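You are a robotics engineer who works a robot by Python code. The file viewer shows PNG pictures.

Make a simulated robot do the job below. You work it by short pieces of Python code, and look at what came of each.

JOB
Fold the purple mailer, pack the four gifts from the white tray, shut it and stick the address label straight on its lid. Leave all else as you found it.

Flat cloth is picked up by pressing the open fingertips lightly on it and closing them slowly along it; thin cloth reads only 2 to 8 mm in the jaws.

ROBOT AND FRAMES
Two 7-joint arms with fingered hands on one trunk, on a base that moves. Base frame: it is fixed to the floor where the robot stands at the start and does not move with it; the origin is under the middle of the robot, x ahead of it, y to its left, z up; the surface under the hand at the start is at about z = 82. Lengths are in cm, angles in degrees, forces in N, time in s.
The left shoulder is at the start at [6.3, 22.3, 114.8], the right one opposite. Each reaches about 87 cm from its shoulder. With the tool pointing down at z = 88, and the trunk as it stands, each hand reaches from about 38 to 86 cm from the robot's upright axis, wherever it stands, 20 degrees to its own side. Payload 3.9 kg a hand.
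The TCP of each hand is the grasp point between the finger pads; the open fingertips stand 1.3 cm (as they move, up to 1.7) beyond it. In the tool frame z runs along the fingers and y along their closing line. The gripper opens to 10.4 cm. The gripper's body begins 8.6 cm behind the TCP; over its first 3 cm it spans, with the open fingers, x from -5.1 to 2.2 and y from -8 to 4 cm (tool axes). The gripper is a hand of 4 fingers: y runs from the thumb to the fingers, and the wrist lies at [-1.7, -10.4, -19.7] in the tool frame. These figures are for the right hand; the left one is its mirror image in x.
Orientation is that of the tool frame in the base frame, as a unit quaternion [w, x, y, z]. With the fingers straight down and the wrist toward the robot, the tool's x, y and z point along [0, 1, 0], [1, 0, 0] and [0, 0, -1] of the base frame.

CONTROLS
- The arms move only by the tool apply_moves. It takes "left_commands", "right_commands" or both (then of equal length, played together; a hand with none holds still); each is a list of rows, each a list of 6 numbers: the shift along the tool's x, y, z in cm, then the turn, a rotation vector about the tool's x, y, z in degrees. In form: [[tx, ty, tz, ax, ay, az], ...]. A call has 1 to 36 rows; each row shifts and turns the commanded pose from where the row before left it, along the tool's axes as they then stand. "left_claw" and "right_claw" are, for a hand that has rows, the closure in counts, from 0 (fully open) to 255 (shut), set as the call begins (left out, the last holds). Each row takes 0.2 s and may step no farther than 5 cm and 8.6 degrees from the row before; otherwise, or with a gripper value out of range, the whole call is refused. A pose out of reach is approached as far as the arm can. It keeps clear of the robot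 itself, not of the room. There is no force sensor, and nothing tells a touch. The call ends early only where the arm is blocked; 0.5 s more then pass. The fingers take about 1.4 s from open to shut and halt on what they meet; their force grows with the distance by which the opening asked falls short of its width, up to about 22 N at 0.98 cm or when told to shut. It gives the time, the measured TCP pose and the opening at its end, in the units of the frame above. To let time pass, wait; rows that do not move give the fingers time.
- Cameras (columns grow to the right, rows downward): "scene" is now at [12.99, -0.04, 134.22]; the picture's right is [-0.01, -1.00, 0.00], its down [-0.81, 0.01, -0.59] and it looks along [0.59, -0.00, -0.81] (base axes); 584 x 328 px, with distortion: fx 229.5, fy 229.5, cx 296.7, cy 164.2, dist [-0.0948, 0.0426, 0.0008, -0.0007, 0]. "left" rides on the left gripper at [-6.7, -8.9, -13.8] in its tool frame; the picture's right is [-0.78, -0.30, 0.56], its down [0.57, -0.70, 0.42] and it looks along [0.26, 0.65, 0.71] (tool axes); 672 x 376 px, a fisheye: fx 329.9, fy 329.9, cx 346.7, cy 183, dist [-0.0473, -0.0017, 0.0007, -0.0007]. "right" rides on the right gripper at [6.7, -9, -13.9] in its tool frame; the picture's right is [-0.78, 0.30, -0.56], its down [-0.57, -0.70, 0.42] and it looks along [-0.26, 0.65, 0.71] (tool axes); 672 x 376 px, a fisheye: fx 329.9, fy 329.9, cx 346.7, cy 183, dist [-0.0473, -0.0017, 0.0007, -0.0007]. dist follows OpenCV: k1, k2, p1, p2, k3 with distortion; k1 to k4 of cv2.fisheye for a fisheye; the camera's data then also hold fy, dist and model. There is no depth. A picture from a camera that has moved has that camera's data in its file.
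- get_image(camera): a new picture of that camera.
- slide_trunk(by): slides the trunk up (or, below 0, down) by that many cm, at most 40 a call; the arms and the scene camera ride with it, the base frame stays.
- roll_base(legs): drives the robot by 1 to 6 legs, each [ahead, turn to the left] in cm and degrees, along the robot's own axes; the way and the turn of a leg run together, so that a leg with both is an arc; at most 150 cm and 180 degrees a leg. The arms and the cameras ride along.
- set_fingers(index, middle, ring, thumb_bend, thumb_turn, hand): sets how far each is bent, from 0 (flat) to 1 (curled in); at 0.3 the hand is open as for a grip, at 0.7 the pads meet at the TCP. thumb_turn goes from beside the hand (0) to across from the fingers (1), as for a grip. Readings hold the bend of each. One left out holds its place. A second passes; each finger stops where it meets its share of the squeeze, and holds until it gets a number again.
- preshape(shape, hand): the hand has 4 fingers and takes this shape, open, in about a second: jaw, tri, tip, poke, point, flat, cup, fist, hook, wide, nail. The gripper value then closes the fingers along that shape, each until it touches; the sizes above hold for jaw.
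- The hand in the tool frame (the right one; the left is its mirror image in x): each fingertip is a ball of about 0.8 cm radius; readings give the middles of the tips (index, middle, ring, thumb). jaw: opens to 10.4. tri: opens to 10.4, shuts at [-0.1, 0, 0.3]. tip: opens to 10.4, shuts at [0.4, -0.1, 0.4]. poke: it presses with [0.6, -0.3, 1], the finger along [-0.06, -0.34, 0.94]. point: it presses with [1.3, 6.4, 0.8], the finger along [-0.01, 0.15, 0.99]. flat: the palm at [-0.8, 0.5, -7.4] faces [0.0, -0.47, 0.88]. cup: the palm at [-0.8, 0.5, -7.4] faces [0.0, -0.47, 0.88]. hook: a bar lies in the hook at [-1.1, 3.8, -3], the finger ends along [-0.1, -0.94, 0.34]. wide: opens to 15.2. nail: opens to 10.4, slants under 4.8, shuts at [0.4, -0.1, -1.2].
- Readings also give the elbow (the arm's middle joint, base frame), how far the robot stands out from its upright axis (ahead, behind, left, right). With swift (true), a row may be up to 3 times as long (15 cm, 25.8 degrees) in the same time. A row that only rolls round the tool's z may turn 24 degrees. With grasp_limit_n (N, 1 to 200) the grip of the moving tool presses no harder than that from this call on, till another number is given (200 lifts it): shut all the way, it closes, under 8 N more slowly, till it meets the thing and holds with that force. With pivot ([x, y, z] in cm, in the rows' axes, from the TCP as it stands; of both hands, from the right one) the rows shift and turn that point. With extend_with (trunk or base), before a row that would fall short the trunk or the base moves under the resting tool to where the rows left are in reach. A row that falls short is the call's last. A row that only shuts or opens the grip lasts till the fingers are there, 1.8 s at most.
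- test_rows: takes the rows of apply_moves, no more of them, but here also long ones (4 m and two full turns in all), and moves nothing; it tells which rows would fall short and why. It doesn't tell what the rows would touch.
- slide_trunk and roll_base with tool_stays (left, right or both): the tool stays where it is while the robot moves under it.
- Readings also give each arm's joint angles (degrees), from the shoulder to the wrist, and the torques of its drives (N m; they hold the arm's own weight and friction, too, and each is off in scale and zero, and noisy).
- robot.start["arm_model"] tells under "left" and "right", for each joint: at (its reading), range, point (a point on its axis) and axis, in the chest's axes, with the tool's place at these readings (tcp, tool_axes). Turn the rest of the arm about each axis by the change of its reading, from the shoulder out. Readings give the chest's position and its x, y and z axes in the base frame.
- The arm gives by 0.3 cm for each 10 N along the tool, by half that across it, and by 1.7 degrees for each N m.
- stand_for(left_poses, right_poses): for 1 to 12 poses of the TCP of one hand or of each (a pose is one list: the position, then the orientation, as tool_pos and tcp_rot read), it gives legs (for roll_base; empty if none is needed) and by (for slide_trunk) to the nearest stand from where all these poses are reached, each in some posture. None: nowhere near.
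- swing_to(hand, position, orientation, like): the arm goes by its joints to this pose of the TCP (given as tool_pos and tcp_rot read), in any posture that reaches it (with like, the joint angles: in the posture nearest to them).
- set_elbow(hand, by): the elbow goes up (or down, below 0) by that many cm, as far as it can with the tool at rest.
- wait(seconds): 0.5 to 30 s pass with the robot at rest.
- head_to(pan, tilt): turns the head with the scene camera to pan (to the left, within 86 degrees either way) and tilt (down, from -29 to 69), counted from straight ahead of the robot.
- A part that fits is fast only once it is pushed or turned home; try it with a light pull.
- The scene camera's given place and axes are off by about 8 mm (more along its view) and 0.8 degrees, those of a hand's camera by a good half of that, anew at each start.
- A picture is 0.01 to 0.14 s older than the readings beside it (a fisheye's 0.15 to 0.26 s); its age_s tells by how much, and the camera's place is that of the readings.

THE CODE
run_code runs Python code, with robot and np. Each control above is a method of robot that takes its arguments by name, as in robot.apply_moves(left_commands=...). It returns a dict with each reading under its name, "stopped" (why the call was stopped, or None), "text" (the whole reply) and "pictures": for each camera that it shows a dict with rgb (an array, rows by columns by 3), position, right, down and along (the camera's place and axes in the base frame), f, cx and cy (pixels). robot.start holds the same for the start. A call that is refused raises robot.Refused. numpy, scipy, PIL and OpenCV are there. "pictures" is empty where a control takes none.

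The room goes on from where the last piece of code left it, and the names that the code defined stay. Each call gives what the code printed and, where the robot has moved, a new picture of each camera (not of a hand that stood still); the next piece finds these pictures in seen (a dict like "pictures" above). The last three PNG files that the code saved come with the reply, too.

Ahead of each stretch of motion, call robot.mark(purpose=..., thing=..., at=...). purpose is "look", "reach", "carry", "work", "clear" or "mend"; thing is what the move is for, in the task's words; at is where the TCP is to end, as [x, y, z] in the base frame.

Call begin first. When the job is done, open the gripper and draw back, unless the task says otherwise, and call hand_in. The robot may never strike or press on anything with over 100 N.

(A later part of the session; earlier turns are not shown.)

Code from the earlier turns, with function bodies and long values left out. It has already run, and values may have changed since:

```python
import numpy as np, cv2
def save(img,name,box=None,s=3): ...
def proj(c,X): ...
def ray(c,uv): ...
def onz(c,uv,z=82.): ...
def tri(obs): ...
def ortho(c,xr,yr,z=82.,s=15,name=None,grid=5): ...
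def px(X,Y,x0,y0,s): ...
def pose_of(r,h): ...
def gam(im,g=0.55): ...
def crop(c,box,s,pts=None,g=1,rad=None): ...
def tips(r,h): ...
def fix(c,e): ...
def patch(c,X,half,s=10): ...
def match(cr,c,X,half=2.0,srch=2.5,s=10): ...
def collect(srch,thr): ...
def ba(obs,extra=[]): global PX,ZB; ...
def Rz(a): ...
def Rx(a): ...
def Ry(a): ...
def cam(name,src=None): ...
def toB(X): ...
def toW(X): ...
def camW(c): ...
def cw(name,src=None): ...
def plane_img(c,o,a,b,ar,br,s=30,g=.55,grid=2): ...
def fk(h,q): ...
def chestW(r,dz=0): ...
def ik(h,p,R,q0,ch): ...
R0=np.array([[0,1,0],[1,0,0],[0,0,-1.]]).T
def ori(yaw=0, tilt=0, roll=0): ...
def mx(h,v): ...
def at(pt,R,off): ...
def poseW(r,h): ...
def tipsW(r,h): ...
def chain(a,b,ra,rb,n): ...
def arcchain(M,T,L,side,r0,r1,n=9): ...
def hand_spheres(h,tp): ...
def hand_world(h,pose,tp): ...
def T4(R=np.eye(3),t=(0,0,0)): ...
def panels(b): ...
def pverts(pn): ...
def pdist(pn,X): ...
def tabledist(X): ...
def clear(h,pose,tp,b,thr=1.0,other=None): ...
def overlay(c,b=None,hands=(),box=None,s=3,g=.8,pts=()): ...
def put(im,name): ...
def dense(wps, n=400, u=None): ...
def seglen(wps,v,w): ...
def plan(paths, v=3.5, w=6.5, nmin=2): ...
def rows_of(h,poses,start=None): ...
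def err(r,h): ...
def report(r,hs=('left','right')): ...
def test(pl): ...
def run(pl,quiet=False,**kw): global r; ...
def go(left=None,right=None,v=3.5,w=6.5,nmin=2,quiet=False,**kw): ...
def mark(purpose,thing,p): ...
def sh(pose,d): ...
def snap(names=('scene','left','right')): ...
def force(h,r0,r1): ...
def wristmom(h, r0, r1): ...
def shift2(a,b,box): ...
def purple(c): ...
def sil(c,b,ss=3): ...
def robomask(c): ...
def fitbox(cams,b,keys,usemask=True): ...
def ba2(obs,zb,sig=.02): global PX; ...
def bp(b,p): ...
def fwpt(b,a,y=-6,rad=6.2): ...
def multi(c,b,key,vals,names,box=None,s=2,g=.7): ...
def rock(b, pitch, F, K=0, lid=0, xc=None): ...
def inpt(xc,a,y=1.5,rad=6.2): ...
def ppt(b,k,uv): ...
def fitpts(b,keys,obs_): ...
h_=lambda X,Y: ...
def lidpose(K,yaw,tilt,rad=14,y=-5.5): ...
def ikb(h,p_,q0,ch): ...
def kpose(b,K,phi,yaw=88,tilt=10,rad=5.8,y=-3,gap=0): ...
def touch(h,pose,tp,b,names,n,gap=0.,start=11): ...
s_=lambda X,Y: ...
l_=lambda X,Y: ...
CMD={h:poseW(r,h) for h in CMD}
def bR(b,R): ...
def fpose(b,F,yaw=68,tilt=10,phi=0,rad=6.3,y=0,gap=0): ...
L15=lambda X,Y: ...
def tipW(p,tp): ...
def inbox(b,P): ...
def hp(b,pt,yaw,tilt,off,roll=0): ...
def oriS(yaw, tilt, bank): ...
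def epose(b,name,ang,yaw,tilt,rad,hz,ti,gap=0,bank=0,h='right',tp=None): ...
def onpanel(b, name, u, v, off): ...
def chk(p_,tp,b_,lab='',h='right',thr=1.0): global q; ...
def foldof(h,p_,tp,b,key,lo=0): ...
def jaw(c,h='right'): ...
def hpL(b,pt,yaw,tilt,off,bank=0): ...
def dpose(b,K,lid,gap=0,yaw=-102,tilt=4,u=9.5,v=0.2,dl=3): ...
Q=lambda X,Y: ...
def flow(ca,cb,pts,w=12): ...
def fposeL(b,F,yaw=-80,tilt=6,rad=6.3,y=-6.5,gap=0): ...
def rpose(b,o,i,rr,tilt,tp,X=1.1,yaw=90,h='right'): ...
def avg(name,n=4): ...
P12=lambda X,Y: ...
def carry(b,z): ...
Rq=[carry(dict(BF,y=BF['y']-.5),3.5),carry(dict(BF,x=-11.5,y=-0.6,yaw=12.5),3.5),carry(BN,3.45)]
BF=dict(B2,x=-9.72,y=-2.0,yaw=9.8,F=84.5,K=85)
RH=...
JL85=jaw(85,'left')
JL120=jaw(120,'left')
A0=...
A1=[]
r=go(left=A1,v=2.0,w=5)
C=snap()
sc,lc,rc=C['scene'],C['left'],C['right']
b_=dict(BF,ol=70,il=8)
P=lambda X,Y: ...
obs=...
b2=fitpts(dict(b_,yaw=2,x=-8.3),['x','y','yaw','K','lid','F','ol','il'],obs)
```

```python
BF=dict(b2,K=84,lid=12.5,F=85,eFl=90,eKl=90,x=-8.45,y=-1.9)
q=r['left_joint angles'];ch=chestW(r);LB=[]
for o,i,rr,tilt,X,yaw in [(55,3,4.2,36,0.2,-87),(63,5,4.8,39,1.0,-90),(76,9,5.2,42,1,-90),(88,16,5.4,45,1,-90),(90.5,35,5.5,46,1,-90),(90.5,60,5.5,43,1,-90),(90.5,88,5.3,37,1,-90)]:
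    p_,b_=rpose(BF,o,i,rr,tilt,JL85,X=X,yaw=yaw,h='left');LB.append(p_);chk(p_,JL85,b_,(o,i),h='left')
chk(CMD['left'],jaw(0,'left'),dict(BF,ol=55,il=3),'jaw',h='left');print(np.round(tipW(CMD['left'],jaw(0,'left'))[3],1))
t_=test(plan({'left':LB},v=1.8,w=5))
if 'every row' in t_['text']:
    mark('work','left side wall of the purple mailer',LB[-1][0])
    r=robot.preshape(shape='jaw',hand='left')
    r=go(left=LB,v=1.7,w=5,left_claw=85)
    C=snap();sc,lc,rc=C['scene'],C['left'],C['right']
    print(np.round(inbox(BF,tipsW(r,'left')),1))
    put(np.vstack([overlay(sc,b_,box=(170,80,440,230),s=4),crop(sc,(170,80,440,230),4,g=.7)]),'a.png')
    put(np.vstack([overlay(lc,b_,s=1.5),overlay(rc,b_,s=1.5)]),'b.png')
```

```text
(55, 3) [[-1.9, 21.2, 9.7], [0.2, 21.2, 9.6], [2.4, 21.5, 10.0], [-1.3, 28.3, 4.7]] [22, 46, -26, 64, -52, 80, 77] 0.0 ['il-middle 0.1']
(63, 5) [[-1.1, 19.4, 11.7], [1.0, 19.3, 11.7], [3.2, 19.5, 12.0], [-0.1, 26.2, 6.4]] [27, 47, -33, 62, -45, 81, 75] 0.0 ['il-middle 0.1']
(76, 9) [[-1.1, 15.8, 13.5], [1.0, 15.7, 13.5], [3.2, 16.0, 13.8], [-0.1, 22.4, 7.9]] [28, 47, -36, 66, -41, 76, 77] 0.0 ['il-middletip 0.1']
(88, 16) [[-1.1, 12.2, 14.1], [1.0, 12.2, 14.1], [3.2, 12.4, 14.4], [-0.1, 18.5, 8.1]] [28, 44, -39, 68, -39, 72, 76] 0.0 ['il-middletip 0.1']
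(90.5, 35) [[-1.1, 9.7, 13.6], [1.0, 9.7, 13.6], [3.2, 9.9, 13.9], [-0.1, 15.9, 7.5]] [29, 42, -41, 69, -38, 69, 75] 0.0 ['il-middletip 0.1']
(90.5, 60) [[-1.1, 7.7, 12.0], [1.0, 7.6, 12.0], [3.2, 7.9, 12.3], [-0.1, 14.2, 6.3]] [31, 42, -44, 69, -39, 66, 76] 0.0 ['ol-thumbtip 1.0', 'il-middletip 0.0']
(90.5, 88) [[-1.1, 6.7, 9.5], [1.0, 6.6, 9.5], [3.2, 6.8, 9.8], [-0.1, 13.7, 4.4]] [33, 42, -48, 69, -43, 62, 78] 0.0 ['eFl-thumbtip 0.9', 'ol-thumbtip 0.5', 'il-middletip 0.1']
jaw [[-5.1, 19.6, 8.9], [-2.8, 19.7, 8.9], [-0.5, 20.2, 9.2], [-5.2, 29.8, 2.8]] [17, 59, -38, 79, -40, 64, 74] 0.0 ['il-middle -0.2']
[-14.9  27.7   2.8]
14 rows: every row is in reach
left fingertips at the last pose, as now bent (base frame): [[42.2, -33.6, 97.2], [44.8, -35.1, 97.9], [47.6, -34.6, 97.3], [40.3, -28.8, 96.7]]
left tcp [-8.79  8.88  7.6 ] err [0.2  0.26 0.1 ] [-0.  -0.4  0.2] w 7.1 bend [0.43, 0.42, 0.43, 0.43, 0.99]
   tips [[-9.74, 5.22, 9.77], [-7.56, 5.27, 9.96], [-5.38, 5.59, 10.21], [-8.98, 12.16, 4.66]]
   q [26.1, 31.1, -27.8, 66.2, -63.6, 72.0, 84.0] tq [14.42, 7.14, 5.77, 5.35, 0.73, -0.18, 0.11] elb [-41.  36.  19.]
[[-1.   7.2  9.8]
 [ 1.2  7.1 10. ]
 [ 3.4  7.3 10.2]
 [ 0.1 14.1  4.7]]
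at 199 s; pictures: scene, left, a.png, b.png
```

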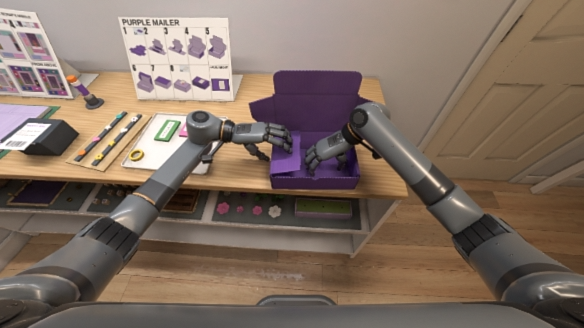

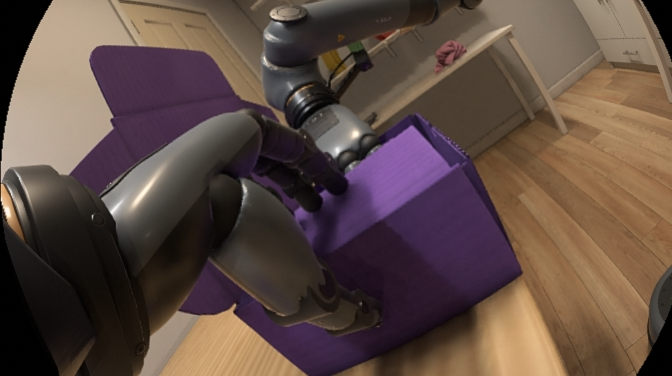

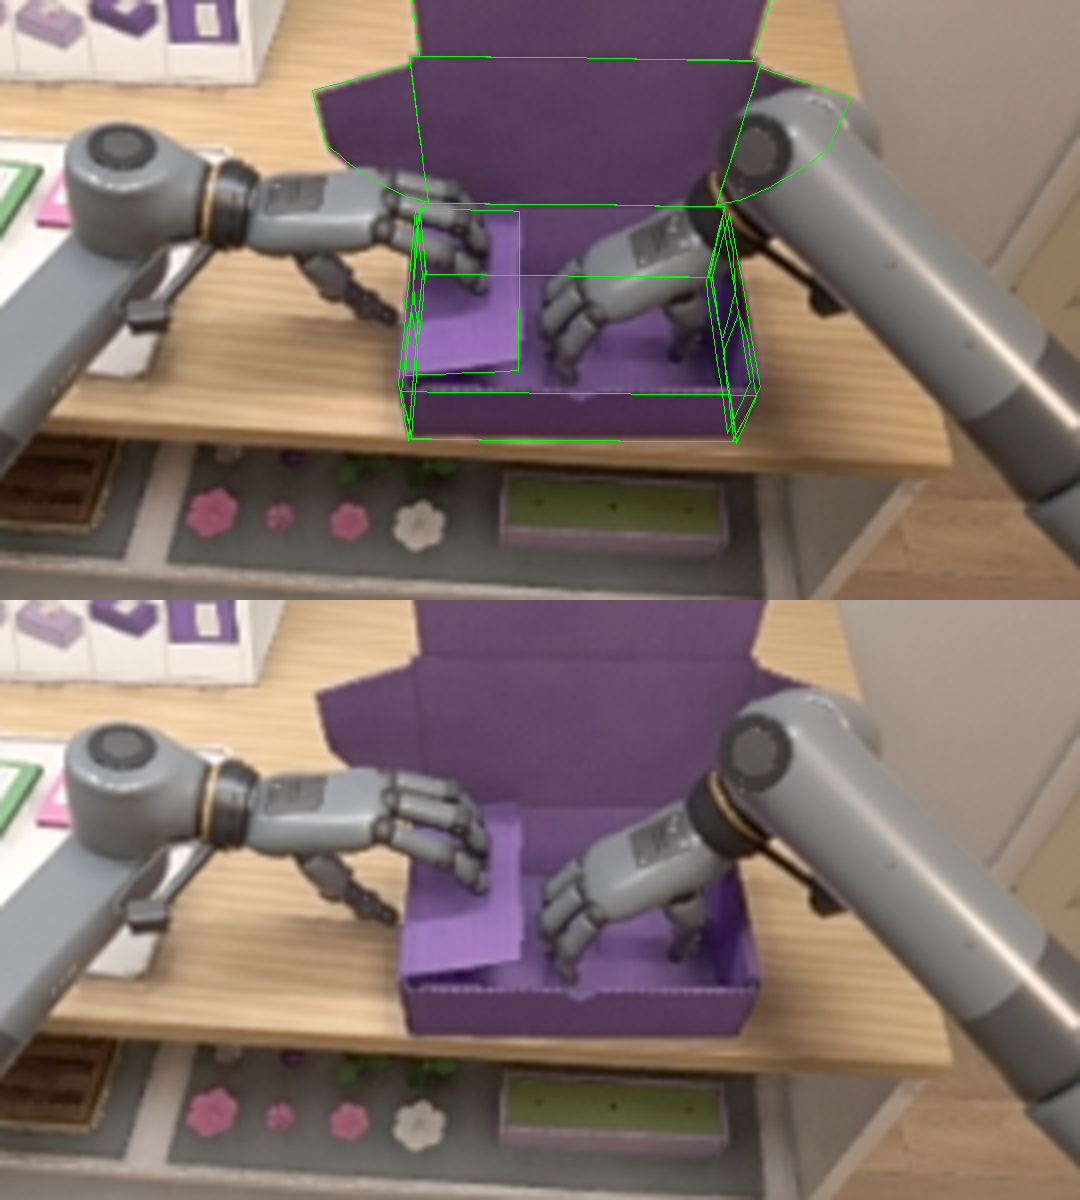

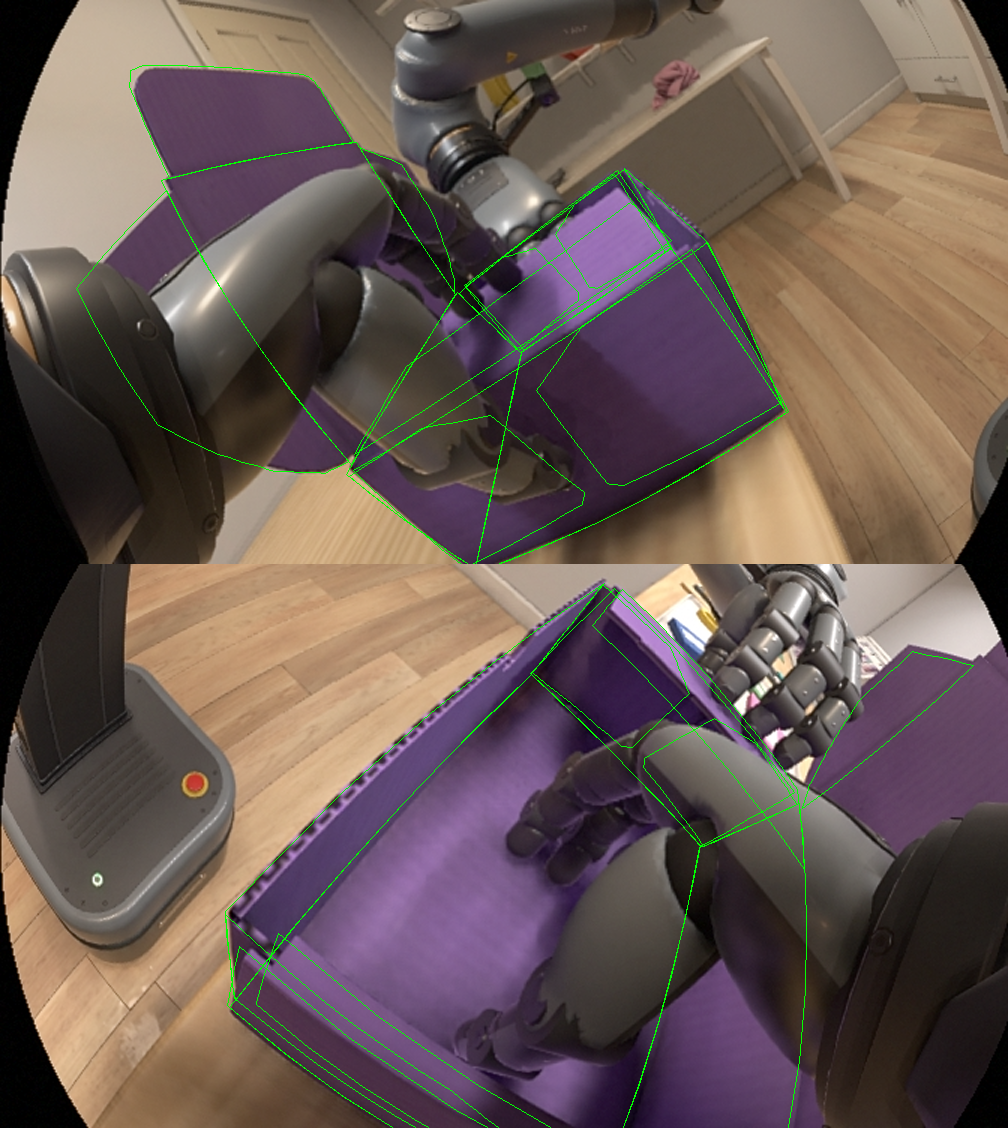

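```python
Lq=[hpL(BF,(-0.3,)+th,-90,tilt,JL120[3]) for tilt,th in [(35,(13.35,5.0)),(26,(13.15,4.8)),(15,(13.1,4.6))]]
Ls=[hpL(BF,(-0.3,)+p_,-90,tilt,[0,0,0]) for tilt,p_ in [(9,(10.6,5.1)),(3,(11.4,4.1)),(-2,(12.0,3.3))]]
Lu=[hpL(BF,(-0.3,12.45,3.3),-90,13,[0,0,0])]
t_=test(plan({'left':Lq+Ls+Lu},v=1.5,w=5))
if 'every row' in t_['text']:
    mark('work','left side wall of the purple mailer',Lu[-1][0])
    r=go(left=Lq,v=.9,w=4,left_claw=120)
    C1=snap(('scene','right'))
    pl=plan({'left':Ls},v=4,w=8,nmin=1);last=pl['left'][-1];pl['left']+=[last]*2
    for f_ in np.linspace(0,1,6)[1:]: pl['left'].append(hpL(BF,(-0.3,12.0+.45*f_,3.3),-90,-2+15*f_,[0,0,0]))
    pl['left']+=[pl['left'][-1]]
    r=run(pl,left_claw=255);print(r['left_fingertips'])
    C=snap();sc,lc,rc=C['scene'],C['left'],C['right']
    b_=dict(BF,ol=90,il=180)
    print(np.round(inbox(BF,tipsW(r,'left')),1))
    put(np.vstack([crop(C1['scene'],(170,100,440,220),4,g=.7),overlay(sc,b_,box=(170,100,440,220),s=4)]),'a.png')
    put(np.vstack([crop(lc,(0,0,672,376),1.5,g=.6),crop(rc,(0,0,672,376),1.5,g=.55)]),'b.png')
```

```text
12 rows: every row is in reach
left fingertips at the last pose, as now bent (base frame): [[43.0, -29.8, 85.9], [45.2, -30.3, 85.9], [47.4, -30.4, 86.3], [45.2, -21.6, 84.0]]
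left tcp [-9.16  7.86  6.29] err [-0.    0.07  0.13] [0.1 0.1 0.1] w 5.42 bend [0.5, 0.48, 0.53, 0.49, 1.0]
   tips [[-9.97, 4.44, 6.78], [-7.92, 4.31, 6.81], [-5.76, 5.09, 7.07], [-9.34, 11.35, 5.05]]
   q [33.5, 36.8, -36.3, 74.1, -80.7, 67.1, 102.9] tq [14.86, 6.04, 5.27, 4.03, 0.8, 0.13, 0.13] elb [-39.  38.  23.]
left tcp [-9.27 10.44  3.36] err [ 0.01 -0.08  0.06] [ 0.4 -0.2 -0. ] w 2.31 bend [0.61, 0.61, 0.6, 0.63, 1.0]
   tips [[-10.08, 8.35, 3.42], [-8.12, 8.45, 3.47], [-6.05, 8.47, 3.81], [-9.27, 11.41, 3.11]]
   q [32.4, 37.9, -37.5, 71.1, -80.4, 67.0, 98.6] tq [15.73, 9.52, 8.31, 3.97, 1.09, -0.06, 0.06] elb [-39.  39.  22.]
[[-0.9, 2.02, 0.39], [1.06, 2.01, 0.34], [3.13, 2.15, 0.03], [0.04, -1.0, 0.03]]
[[-1.2 10.3  3.4]
 [ 0.8 10.3  3.5]
 [ 2.8 10.3  3.8]
 [-0.3 13.3  3.1]]
at 204 s; pictures: scene, left, a.png, b.png
```

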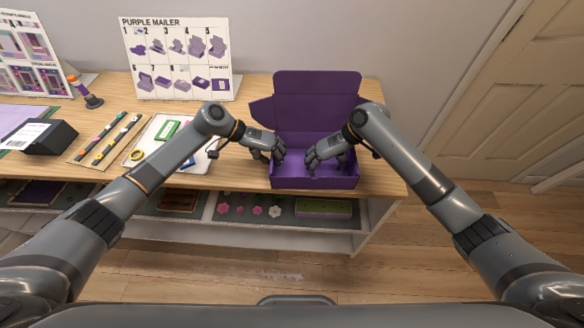

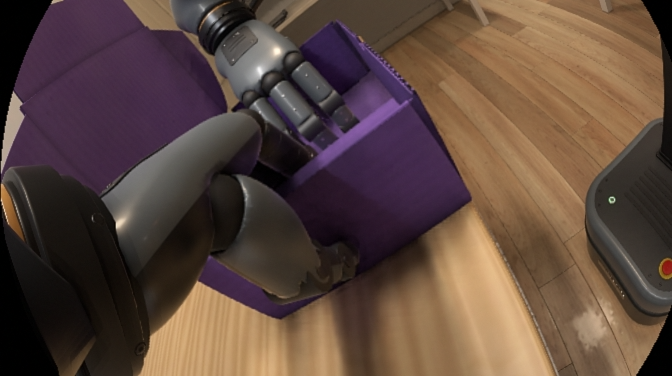

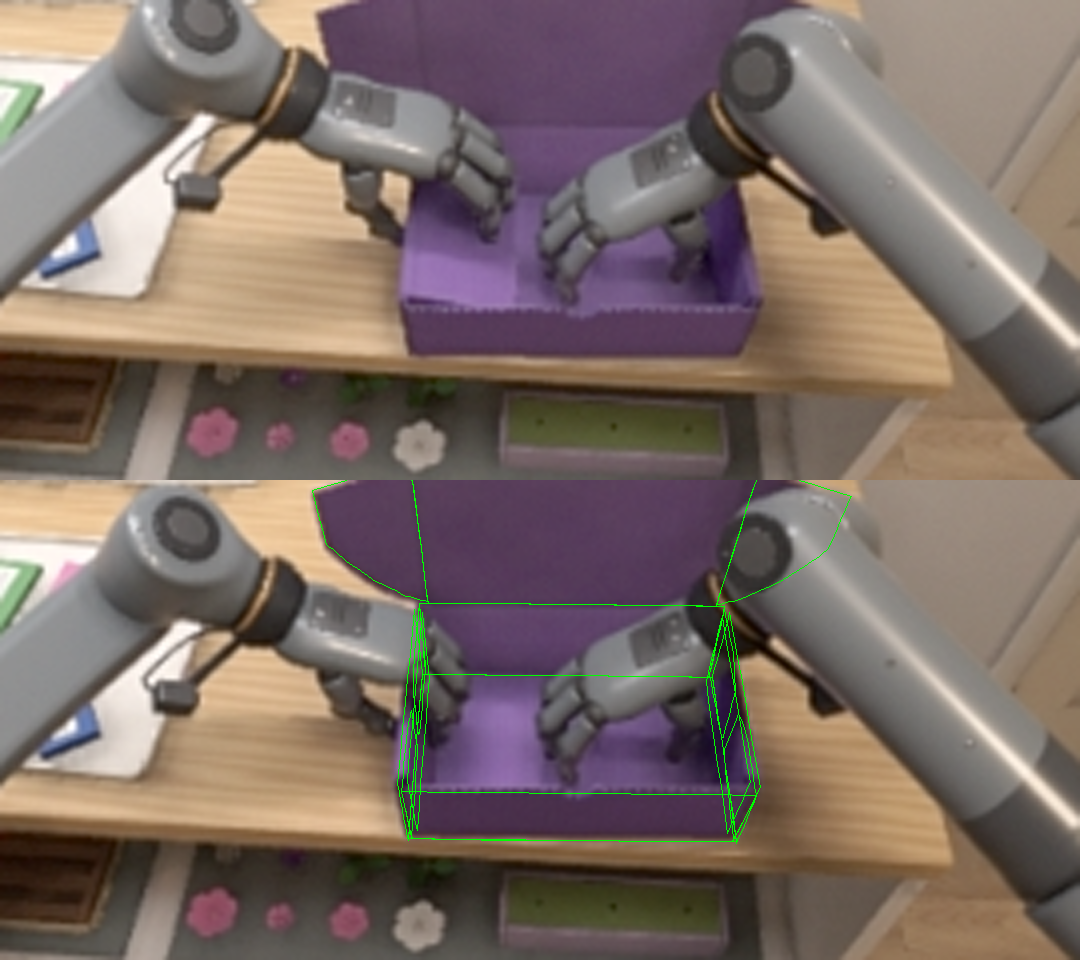

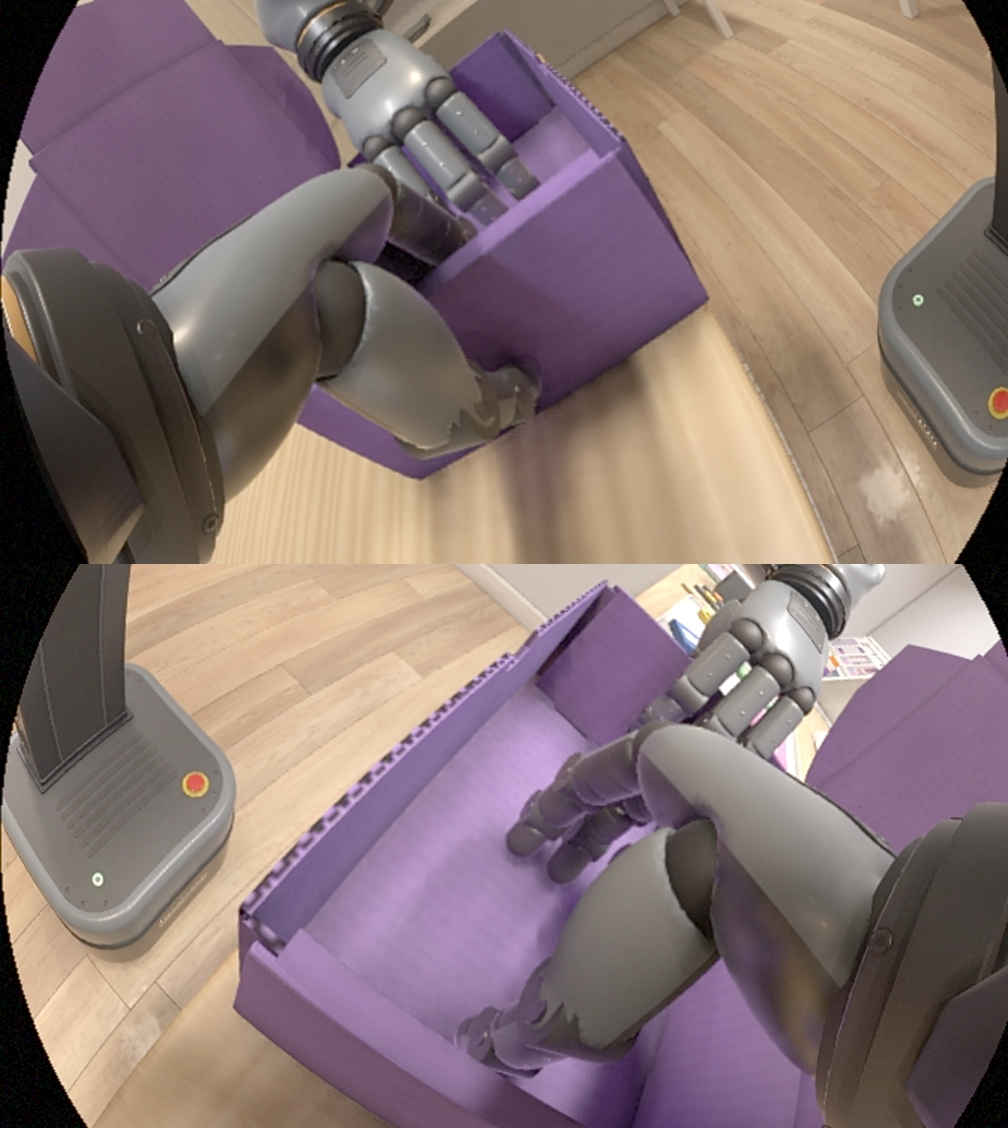

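```python
Lq=[hpL(BF,(-0.3,12.3,3.9),-90,21,[0,0,0])]
pl=plan({'left':Lq},v=.4,w=2.2);pl['left']+=[pl['left'][-1]]*2
r0=r;r=run(pl,left_claw=255);print(r['left_fingertips'],force('left',r0,r))
C=snap();sc,lc,rc=C['scene'],C['left'],C['right']
print(np.round(inbox(BF,tipsW(r,'left')),1))
put(np.vstack([crop(lc,(0,0,672,376),1.5,g=.6),overlay(rc,b_,s=1.5)]),'b.png')
put(crop(avg('right'),(330,0,500,140),6.5,g=.5),'c.png')
```

```text
left tcp [-9.07 10.44  3.67] err [ 0.19  0.06 -0.23] [ 1.  -0.1  0.6] w 1.22 bend [0.67, 0.66, 0.65, 0.67, 1.0]
   tips [[-9.75, 9.14, 3.85], [-7.82, 9.1, 3.91], [-5.98, 9.12, 4.34], [-9.08, 11.18, 3.29]]
   q [29.4, 36.4, -34.2, 69.4, -74.9, 67.5, 92.7] tq [20.17, 5.05, 8.93, 8.48, 3.57, 0.12, 0.17] elb [-41.  38.  21.]
[[-0.74, 1.25, 0.26], [1.18, 1.4, 0.26], [3.02, 1.61, -0.12], [0.03, -0.83, 0.1]] [ 1.2  7.9 -8.6]
[[-0.8 11.1  3.9]
 [ 1.1 11.   3.9]
 [ 2.9 10.9  4.3]
 [-0.1 13.1  3.3]]
at 206 s; pictures: scene, left, b.png, c.png
```

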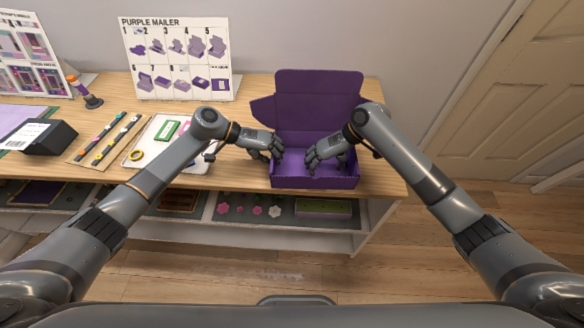

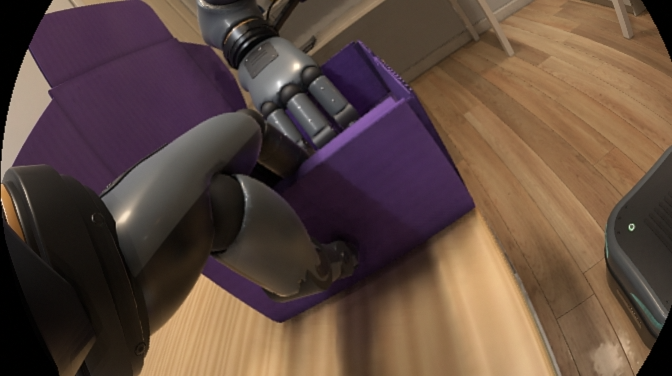

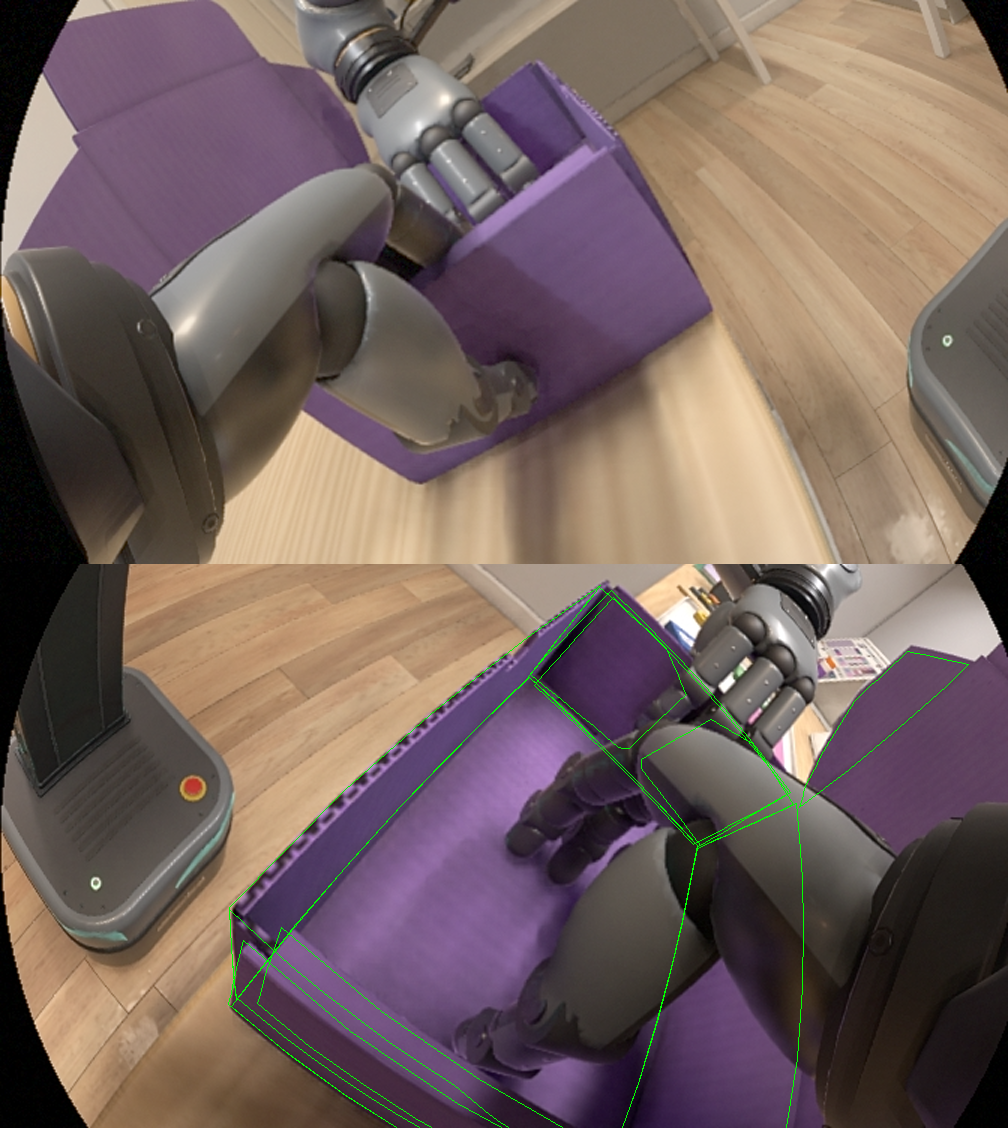

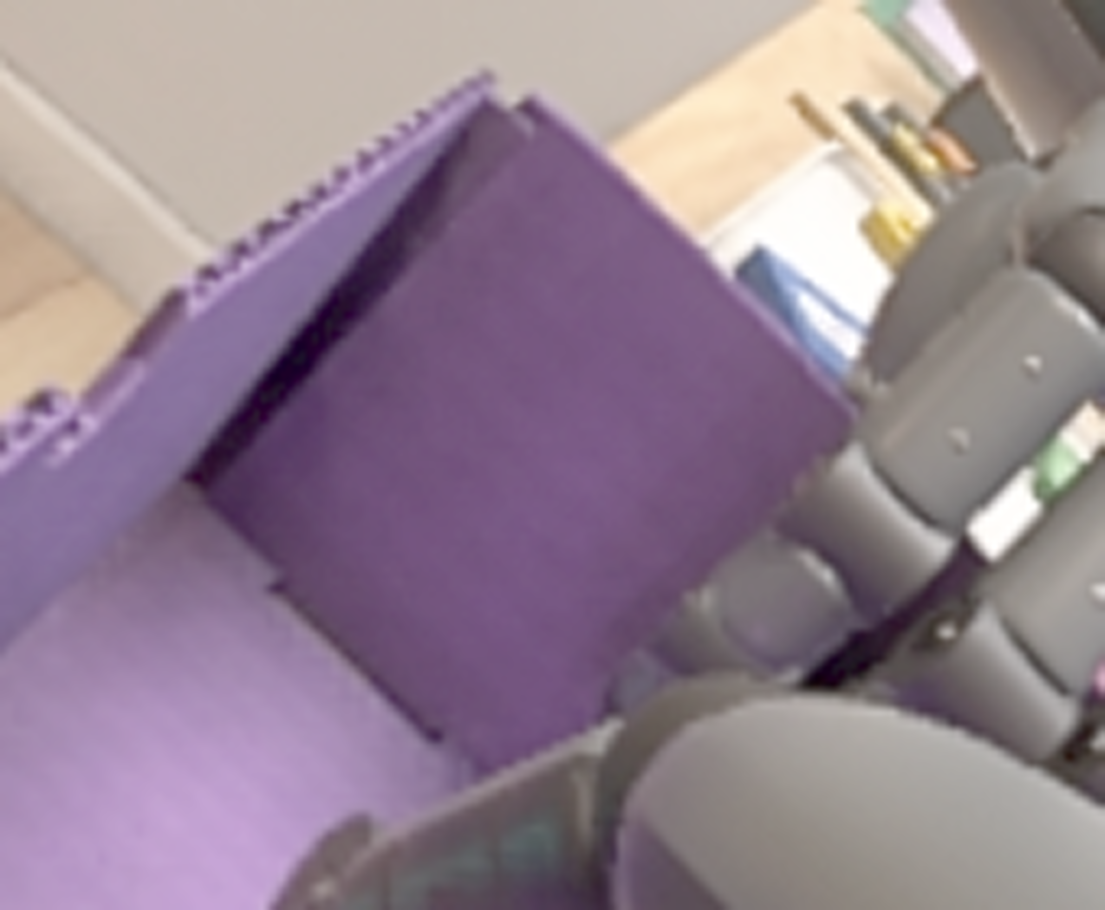

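```python
Lq=[hpL(BF,(-0.3,12.4,3.2),-90,13,[0,0,0]),hpL(BF,(-0.3,12.5,2.45),-90,2,[0,0,0])]
pl=plan({'left':Lq},v=.5,w=3.2);pl['left']+=[pl['left'][-1]]
r0=r;r=run(pl,left_claw=255);print(r['left_fingertips'],force('left',r0,r))
C=snap();sc,lc,rc=C['scene'],C['left'],C['right']
Cr1=avg('right')
put(crop(Cr1,(330,0,500,140),6.5,g=.5),'c.png')
put(crop(lc,(0,0,672,376),1.5,g=.6),'b.png')
put(ortho(avg('scene'),(-18,20),(24,70),z=1.4,s=22,grid=5),'a.png')
```

```text
left tcp [-9.   10.36  3.19] err [ 0.28 -0.22  0.74] [-0.4 -0.3  0.1] w 1.09 bend [0.67, 0.67, 0.66, 0.67, 1.0]
   tips [[-9.68, 9.07, 2.98], [-7.76, 9.0, 2.99], [-5.79, 9.08, 3.37], [-9.0, 11.18, 3.06]]
   q [38.1, 39.6, -42.9, 73.2, -87.8, 66.9, 108.1] tq [12.48, 6.47, 4.02, 1.37, -0.5, -0.28, -0.07] elb [-37.  39.  24.]
[[-0.74, 1.25, 0.26], [1.18, 1.4, 0.26], [3.15, 1.42, -0.11], [0.03, -0.83, 0.1]] [-5.5 -2.7 21.4]
at 208 s; pictures: scene, left, c.png, b.png, a.png
```

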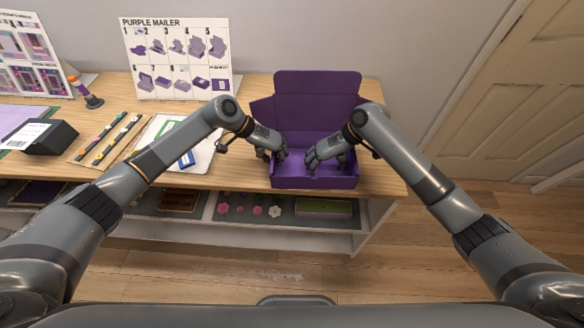

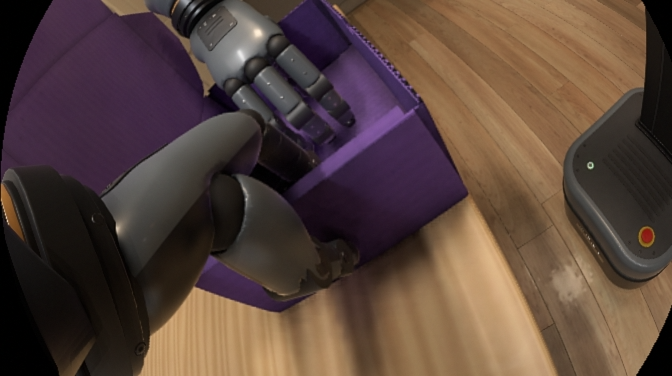

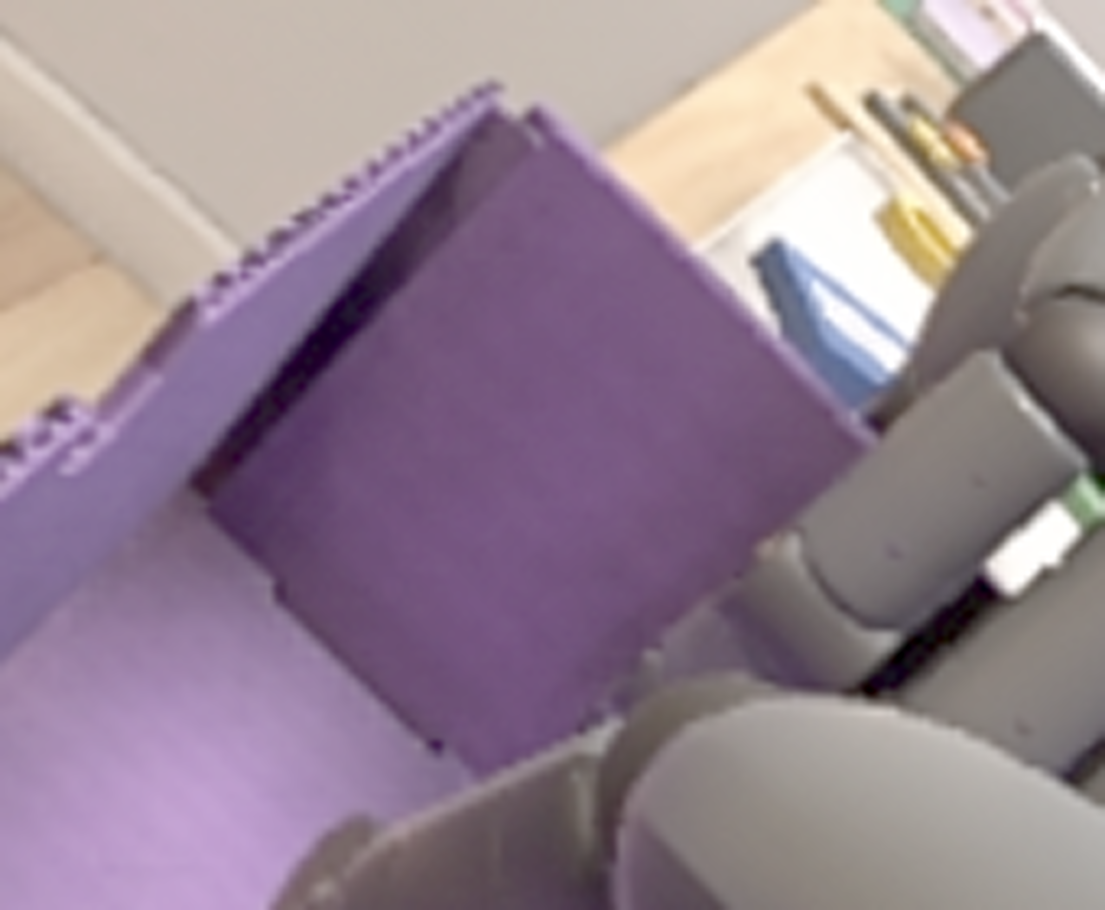

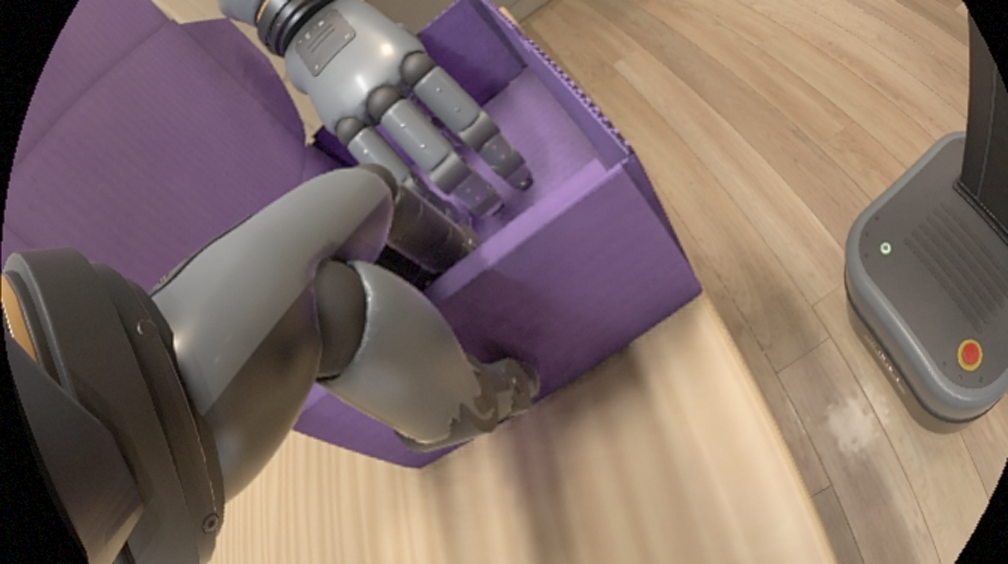

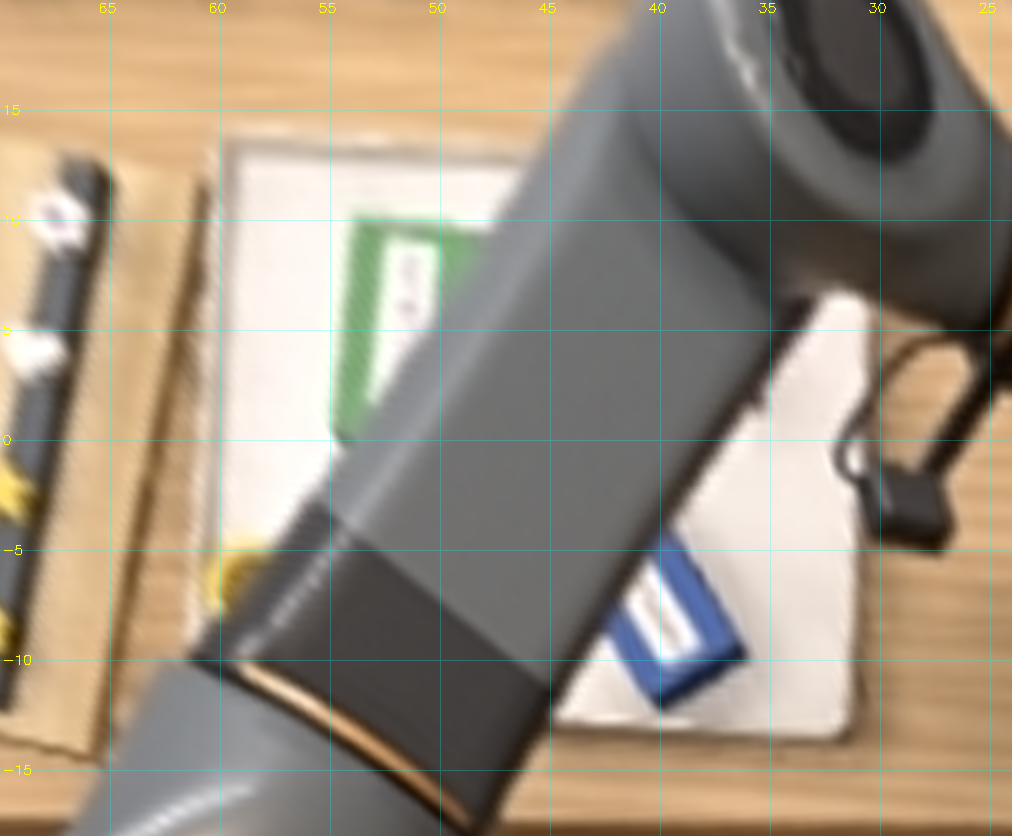

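```python
BF=dict(BF,ol=90,il=180,x=-8.25,y=-1.85,yaw=2.2)
BN=dict(BF,x=-5,y=11,yaw=0)
pL=poseW(r,'left');loc=inbox(BF,pL[0])[0];Rloc=Rz(-BF['yaw'])@CMD['left'][1];print(loc)
def carry(b,z): return (bp(b,(loc[0],loc[1],z)),bR(b,Rloc))
mid=dict(BF,x=-7.3,y=2,yaw=1.5)
Lq=[carry(BF,3.0),carry(BF,3.45),carry(mid,3.5),carry(BN,3.45)]
R0=CMD['right'];Rq=[sh(R0,(0,0,4.5)),sh(R0,(-.5,-.5,11)),(np.array([-13,-11,14.5]),ori(94,1)),(np.array([-22,-20,15.]),ori(88,0))]
t_=test(plan({'left':Lq,'right':Rq},v=2.6,w=5))
if 'every row' in t_['text']:
    mark('carry','purple mailer',Lq[-1][0])
    r=go(left=Lq,right=Rq,v=2.6,w=5)
    C=snap();sc,lc,rc=C['scene'],C['left'],C['right']
    b3=fitbox([sc],BN,['x','y','yaw','K','lid']);print(b3)
    put(overlay(sc,b3,box=(120,50,400,230),s=3.8),'a.png')
```

```text
[-0.27964547 12.22831835  3.19      ]
Traceback (most recent call last):
  File "code132", line 7, in <module>
    R0=CMD['right'];Rq=[sh(R0,(0,0,4.5)),sh(R0,(-.5,-.5,11)),(np.array([-13,-11,14.5]),ori(94,1)),(np.array([-22,-20,15.]),ori(88,0))]
                                                                                       ~~~^^^^^^
ValueError: setting an array element with a sequence. The requested array has an inhomogeneous shape after 2 dimensions. The detected shape was (2, 3) + inhomogeneous part.
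at 208 s; pictures: none, as the robot has not moved
```

```python
import inspect
R0=np.array([[0,1,0],[1,0,0],[0,0,-1.]])
print(ori(0,0))
print(ori(94,1))
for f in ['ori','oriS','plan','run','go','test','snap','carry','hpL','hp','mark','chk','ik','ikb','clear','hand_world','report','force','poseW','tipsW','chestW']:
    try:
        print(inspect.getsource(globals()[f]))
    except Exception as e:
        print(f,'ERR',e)
print(CMD)
print(BF,BN)
```

```text
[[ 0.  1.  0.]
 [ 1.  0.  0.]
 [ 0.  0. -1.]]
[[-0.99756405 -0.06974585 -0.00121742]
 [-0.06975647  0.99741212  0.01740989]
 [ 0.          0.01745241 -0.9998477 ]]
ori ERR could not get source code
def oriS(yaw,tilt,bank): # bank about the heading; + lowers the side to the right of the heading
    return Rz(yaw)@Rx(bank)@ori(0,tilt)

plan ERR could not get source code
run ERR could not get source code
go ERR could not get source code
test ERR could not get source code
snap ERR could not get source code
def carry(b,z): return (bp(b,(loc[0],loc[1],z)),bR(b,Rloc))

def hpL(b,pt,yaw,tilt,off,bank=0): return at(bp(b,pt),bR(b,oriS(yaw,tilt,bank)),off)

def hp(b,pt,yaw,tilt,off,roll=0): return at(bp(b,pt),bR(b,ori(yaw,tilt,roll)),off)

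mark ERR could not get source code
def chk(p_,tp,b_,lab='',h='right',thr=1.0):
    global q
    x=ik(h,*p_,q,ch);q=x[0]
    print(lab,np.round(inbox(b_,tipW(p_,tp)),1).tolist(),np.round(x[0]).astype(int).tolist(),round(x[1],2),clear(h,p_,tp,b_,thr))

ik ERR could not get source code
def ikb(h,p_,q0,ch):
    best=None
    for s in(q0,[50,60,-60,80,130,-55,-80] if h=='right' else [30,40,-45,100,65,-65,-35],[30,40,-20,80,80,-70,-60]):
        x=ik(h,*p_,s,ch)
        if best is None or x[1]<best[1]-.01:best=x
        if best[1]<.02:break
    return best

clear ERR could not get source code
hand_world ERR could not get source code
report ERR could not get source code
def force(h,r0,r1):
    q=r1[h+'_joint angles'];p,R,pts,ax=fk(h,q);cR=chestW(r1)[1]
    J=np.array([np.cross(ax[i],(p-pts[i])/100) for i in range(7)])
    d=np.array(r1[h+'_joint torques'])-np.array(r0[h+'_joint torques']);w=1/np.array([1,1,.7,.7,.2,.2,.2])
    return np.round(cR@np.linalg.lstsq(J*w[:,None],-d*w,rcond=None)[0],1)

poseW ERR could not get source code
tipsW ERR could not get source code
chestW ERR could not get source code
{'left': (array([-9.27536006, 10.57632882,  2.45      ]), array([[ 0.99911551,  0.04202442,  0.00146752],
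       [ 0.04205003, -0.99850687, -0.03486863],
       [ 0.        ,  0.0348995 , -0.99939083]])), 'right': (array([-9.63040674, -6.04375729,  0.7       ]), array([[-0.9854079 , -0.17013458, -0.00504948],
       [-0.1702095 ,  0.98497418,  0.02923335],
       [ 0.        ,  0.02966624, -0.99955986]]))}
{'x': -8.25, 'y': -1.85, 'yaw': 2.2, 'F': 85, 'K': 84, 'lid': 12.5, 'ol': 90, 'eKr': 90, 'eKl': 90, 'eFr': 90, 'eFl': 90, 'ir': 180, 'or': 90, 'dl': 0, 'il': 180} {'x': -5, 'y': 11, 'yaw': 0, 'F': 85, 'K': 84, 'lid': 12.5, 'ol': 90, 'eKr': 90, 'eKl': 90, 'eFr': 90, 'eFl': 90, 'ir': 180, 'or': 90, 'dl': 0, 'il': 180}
at 208 s; pictures: none, as the robot has not moved
```

```python
C=snap(['scene','left','right'])
print(C.keys())
from PIL import Image
for n in C: Image.fromarray(C[n]['rgb']).resize((C[n]['rgb'].shape[1]*2,C[n]['rgb'].shape[0]*2),Image.BICUBIC).save(f'/tmp/v_{n}.png')
print([ (np.round(p[0],2)) for p in Lq])
print(poseW(r,'left'),poseW(r,'right'))
print(r['text'])
```

```text
dict_keys(['scene', 'left', 'right'])
[array([-9.  , 10.36,  3.  ]), array([-9.  , 10.36,  3.45]), array([-7.9 , 14.22,  3.5 ]), array([-5.28, 23.23,  3.45])]
(array([-8.99885769, 10.35857009,  3.19      ]), array([[ 0.99901813,  0.04380352,  0.00663514],
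       [ 0.0440418 , -0.99816771, -0.04149149],
       [ 0.00480551,  0.04174297, -0.99911683]])) (array([-9.84520111, -5.88807273,  1.52      ]), array([[-0.98552256, -0.16926431,  0.00974021],
       [-0.1691226 ,  0.98549706,  0.0138954 ],
       [-0.01195095,  0.01204694, -0.99985601]]))
clock: 208.0
left_tool_pos: [44.81, -25.96, 85.24]
left_tcp_rot: [0.021, 0.998, -0.067, 0.001]
left_gripper_width: 1.09
left_shape: jaw
left_bend: [0.67, 0.67, 0.66, 0.67, 1.0]
left_fingertips: [[-0.74, 1.25, 0.26], [1.18, 1.4, 0.26], [3.15, 1.42, -0.11], [0.03, -0.83, 0.1]]
left_joint angles: [38.1, 39.6, -42.9, 73.2, -87.8, 66.9, 108.1]
left_joint torques: [12.48, 6.47, 4.02, 1.37, -0.5, -0.28, -0.07]
left_elbow: [21.79, 6.96, 106.5]
right_tool_pos: [41.1, -41.8, 83.57]
right_tcp_rot: [0.006, 0.004, 1.0, 0.006]
right_gripper_width: 6.81
right_shape: jaw
right_bend: [0.43, 0.44, 0.44, 0.44, 1.0]
right_fingertips: [[1.11, 4.22, 0.42], [-1.1, 4.2, 0.39], [-3.34, 4.11, 0.02], [-0.25, -4.4, 0.26]]
right_joint angles: [27.4, 32.1, -30.8, 95.4, 74.0, -80.5, -58.8]
right_joint torques: [7.99, 4.78, 3.71, 2.66, 0.05, -0.61, 0.12]
right_elbow: [9.33, -64.05, 101.88]
left joints allow a turn about the tool's z of: [310.0, -70.0]
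trunk travel left (down, up): [-68.0, 26.0]
robot x, y, heading: [-9.68, -26.31, -7.4]
stands out: [62.1, 23.9, 44.9, 42.9]
chest position: [-9.79, -26.18, 122.75]
chest axes: [[0.9923, -0.124, 0.0025], [0.124, 0.9923, -0.0006], [-0.0024, 0.0009, 1.0]]
head pan, tilt: [0.1, 54.0]
at 208 s; pictures: v_scene.png, v_left.png, v_right.png
```

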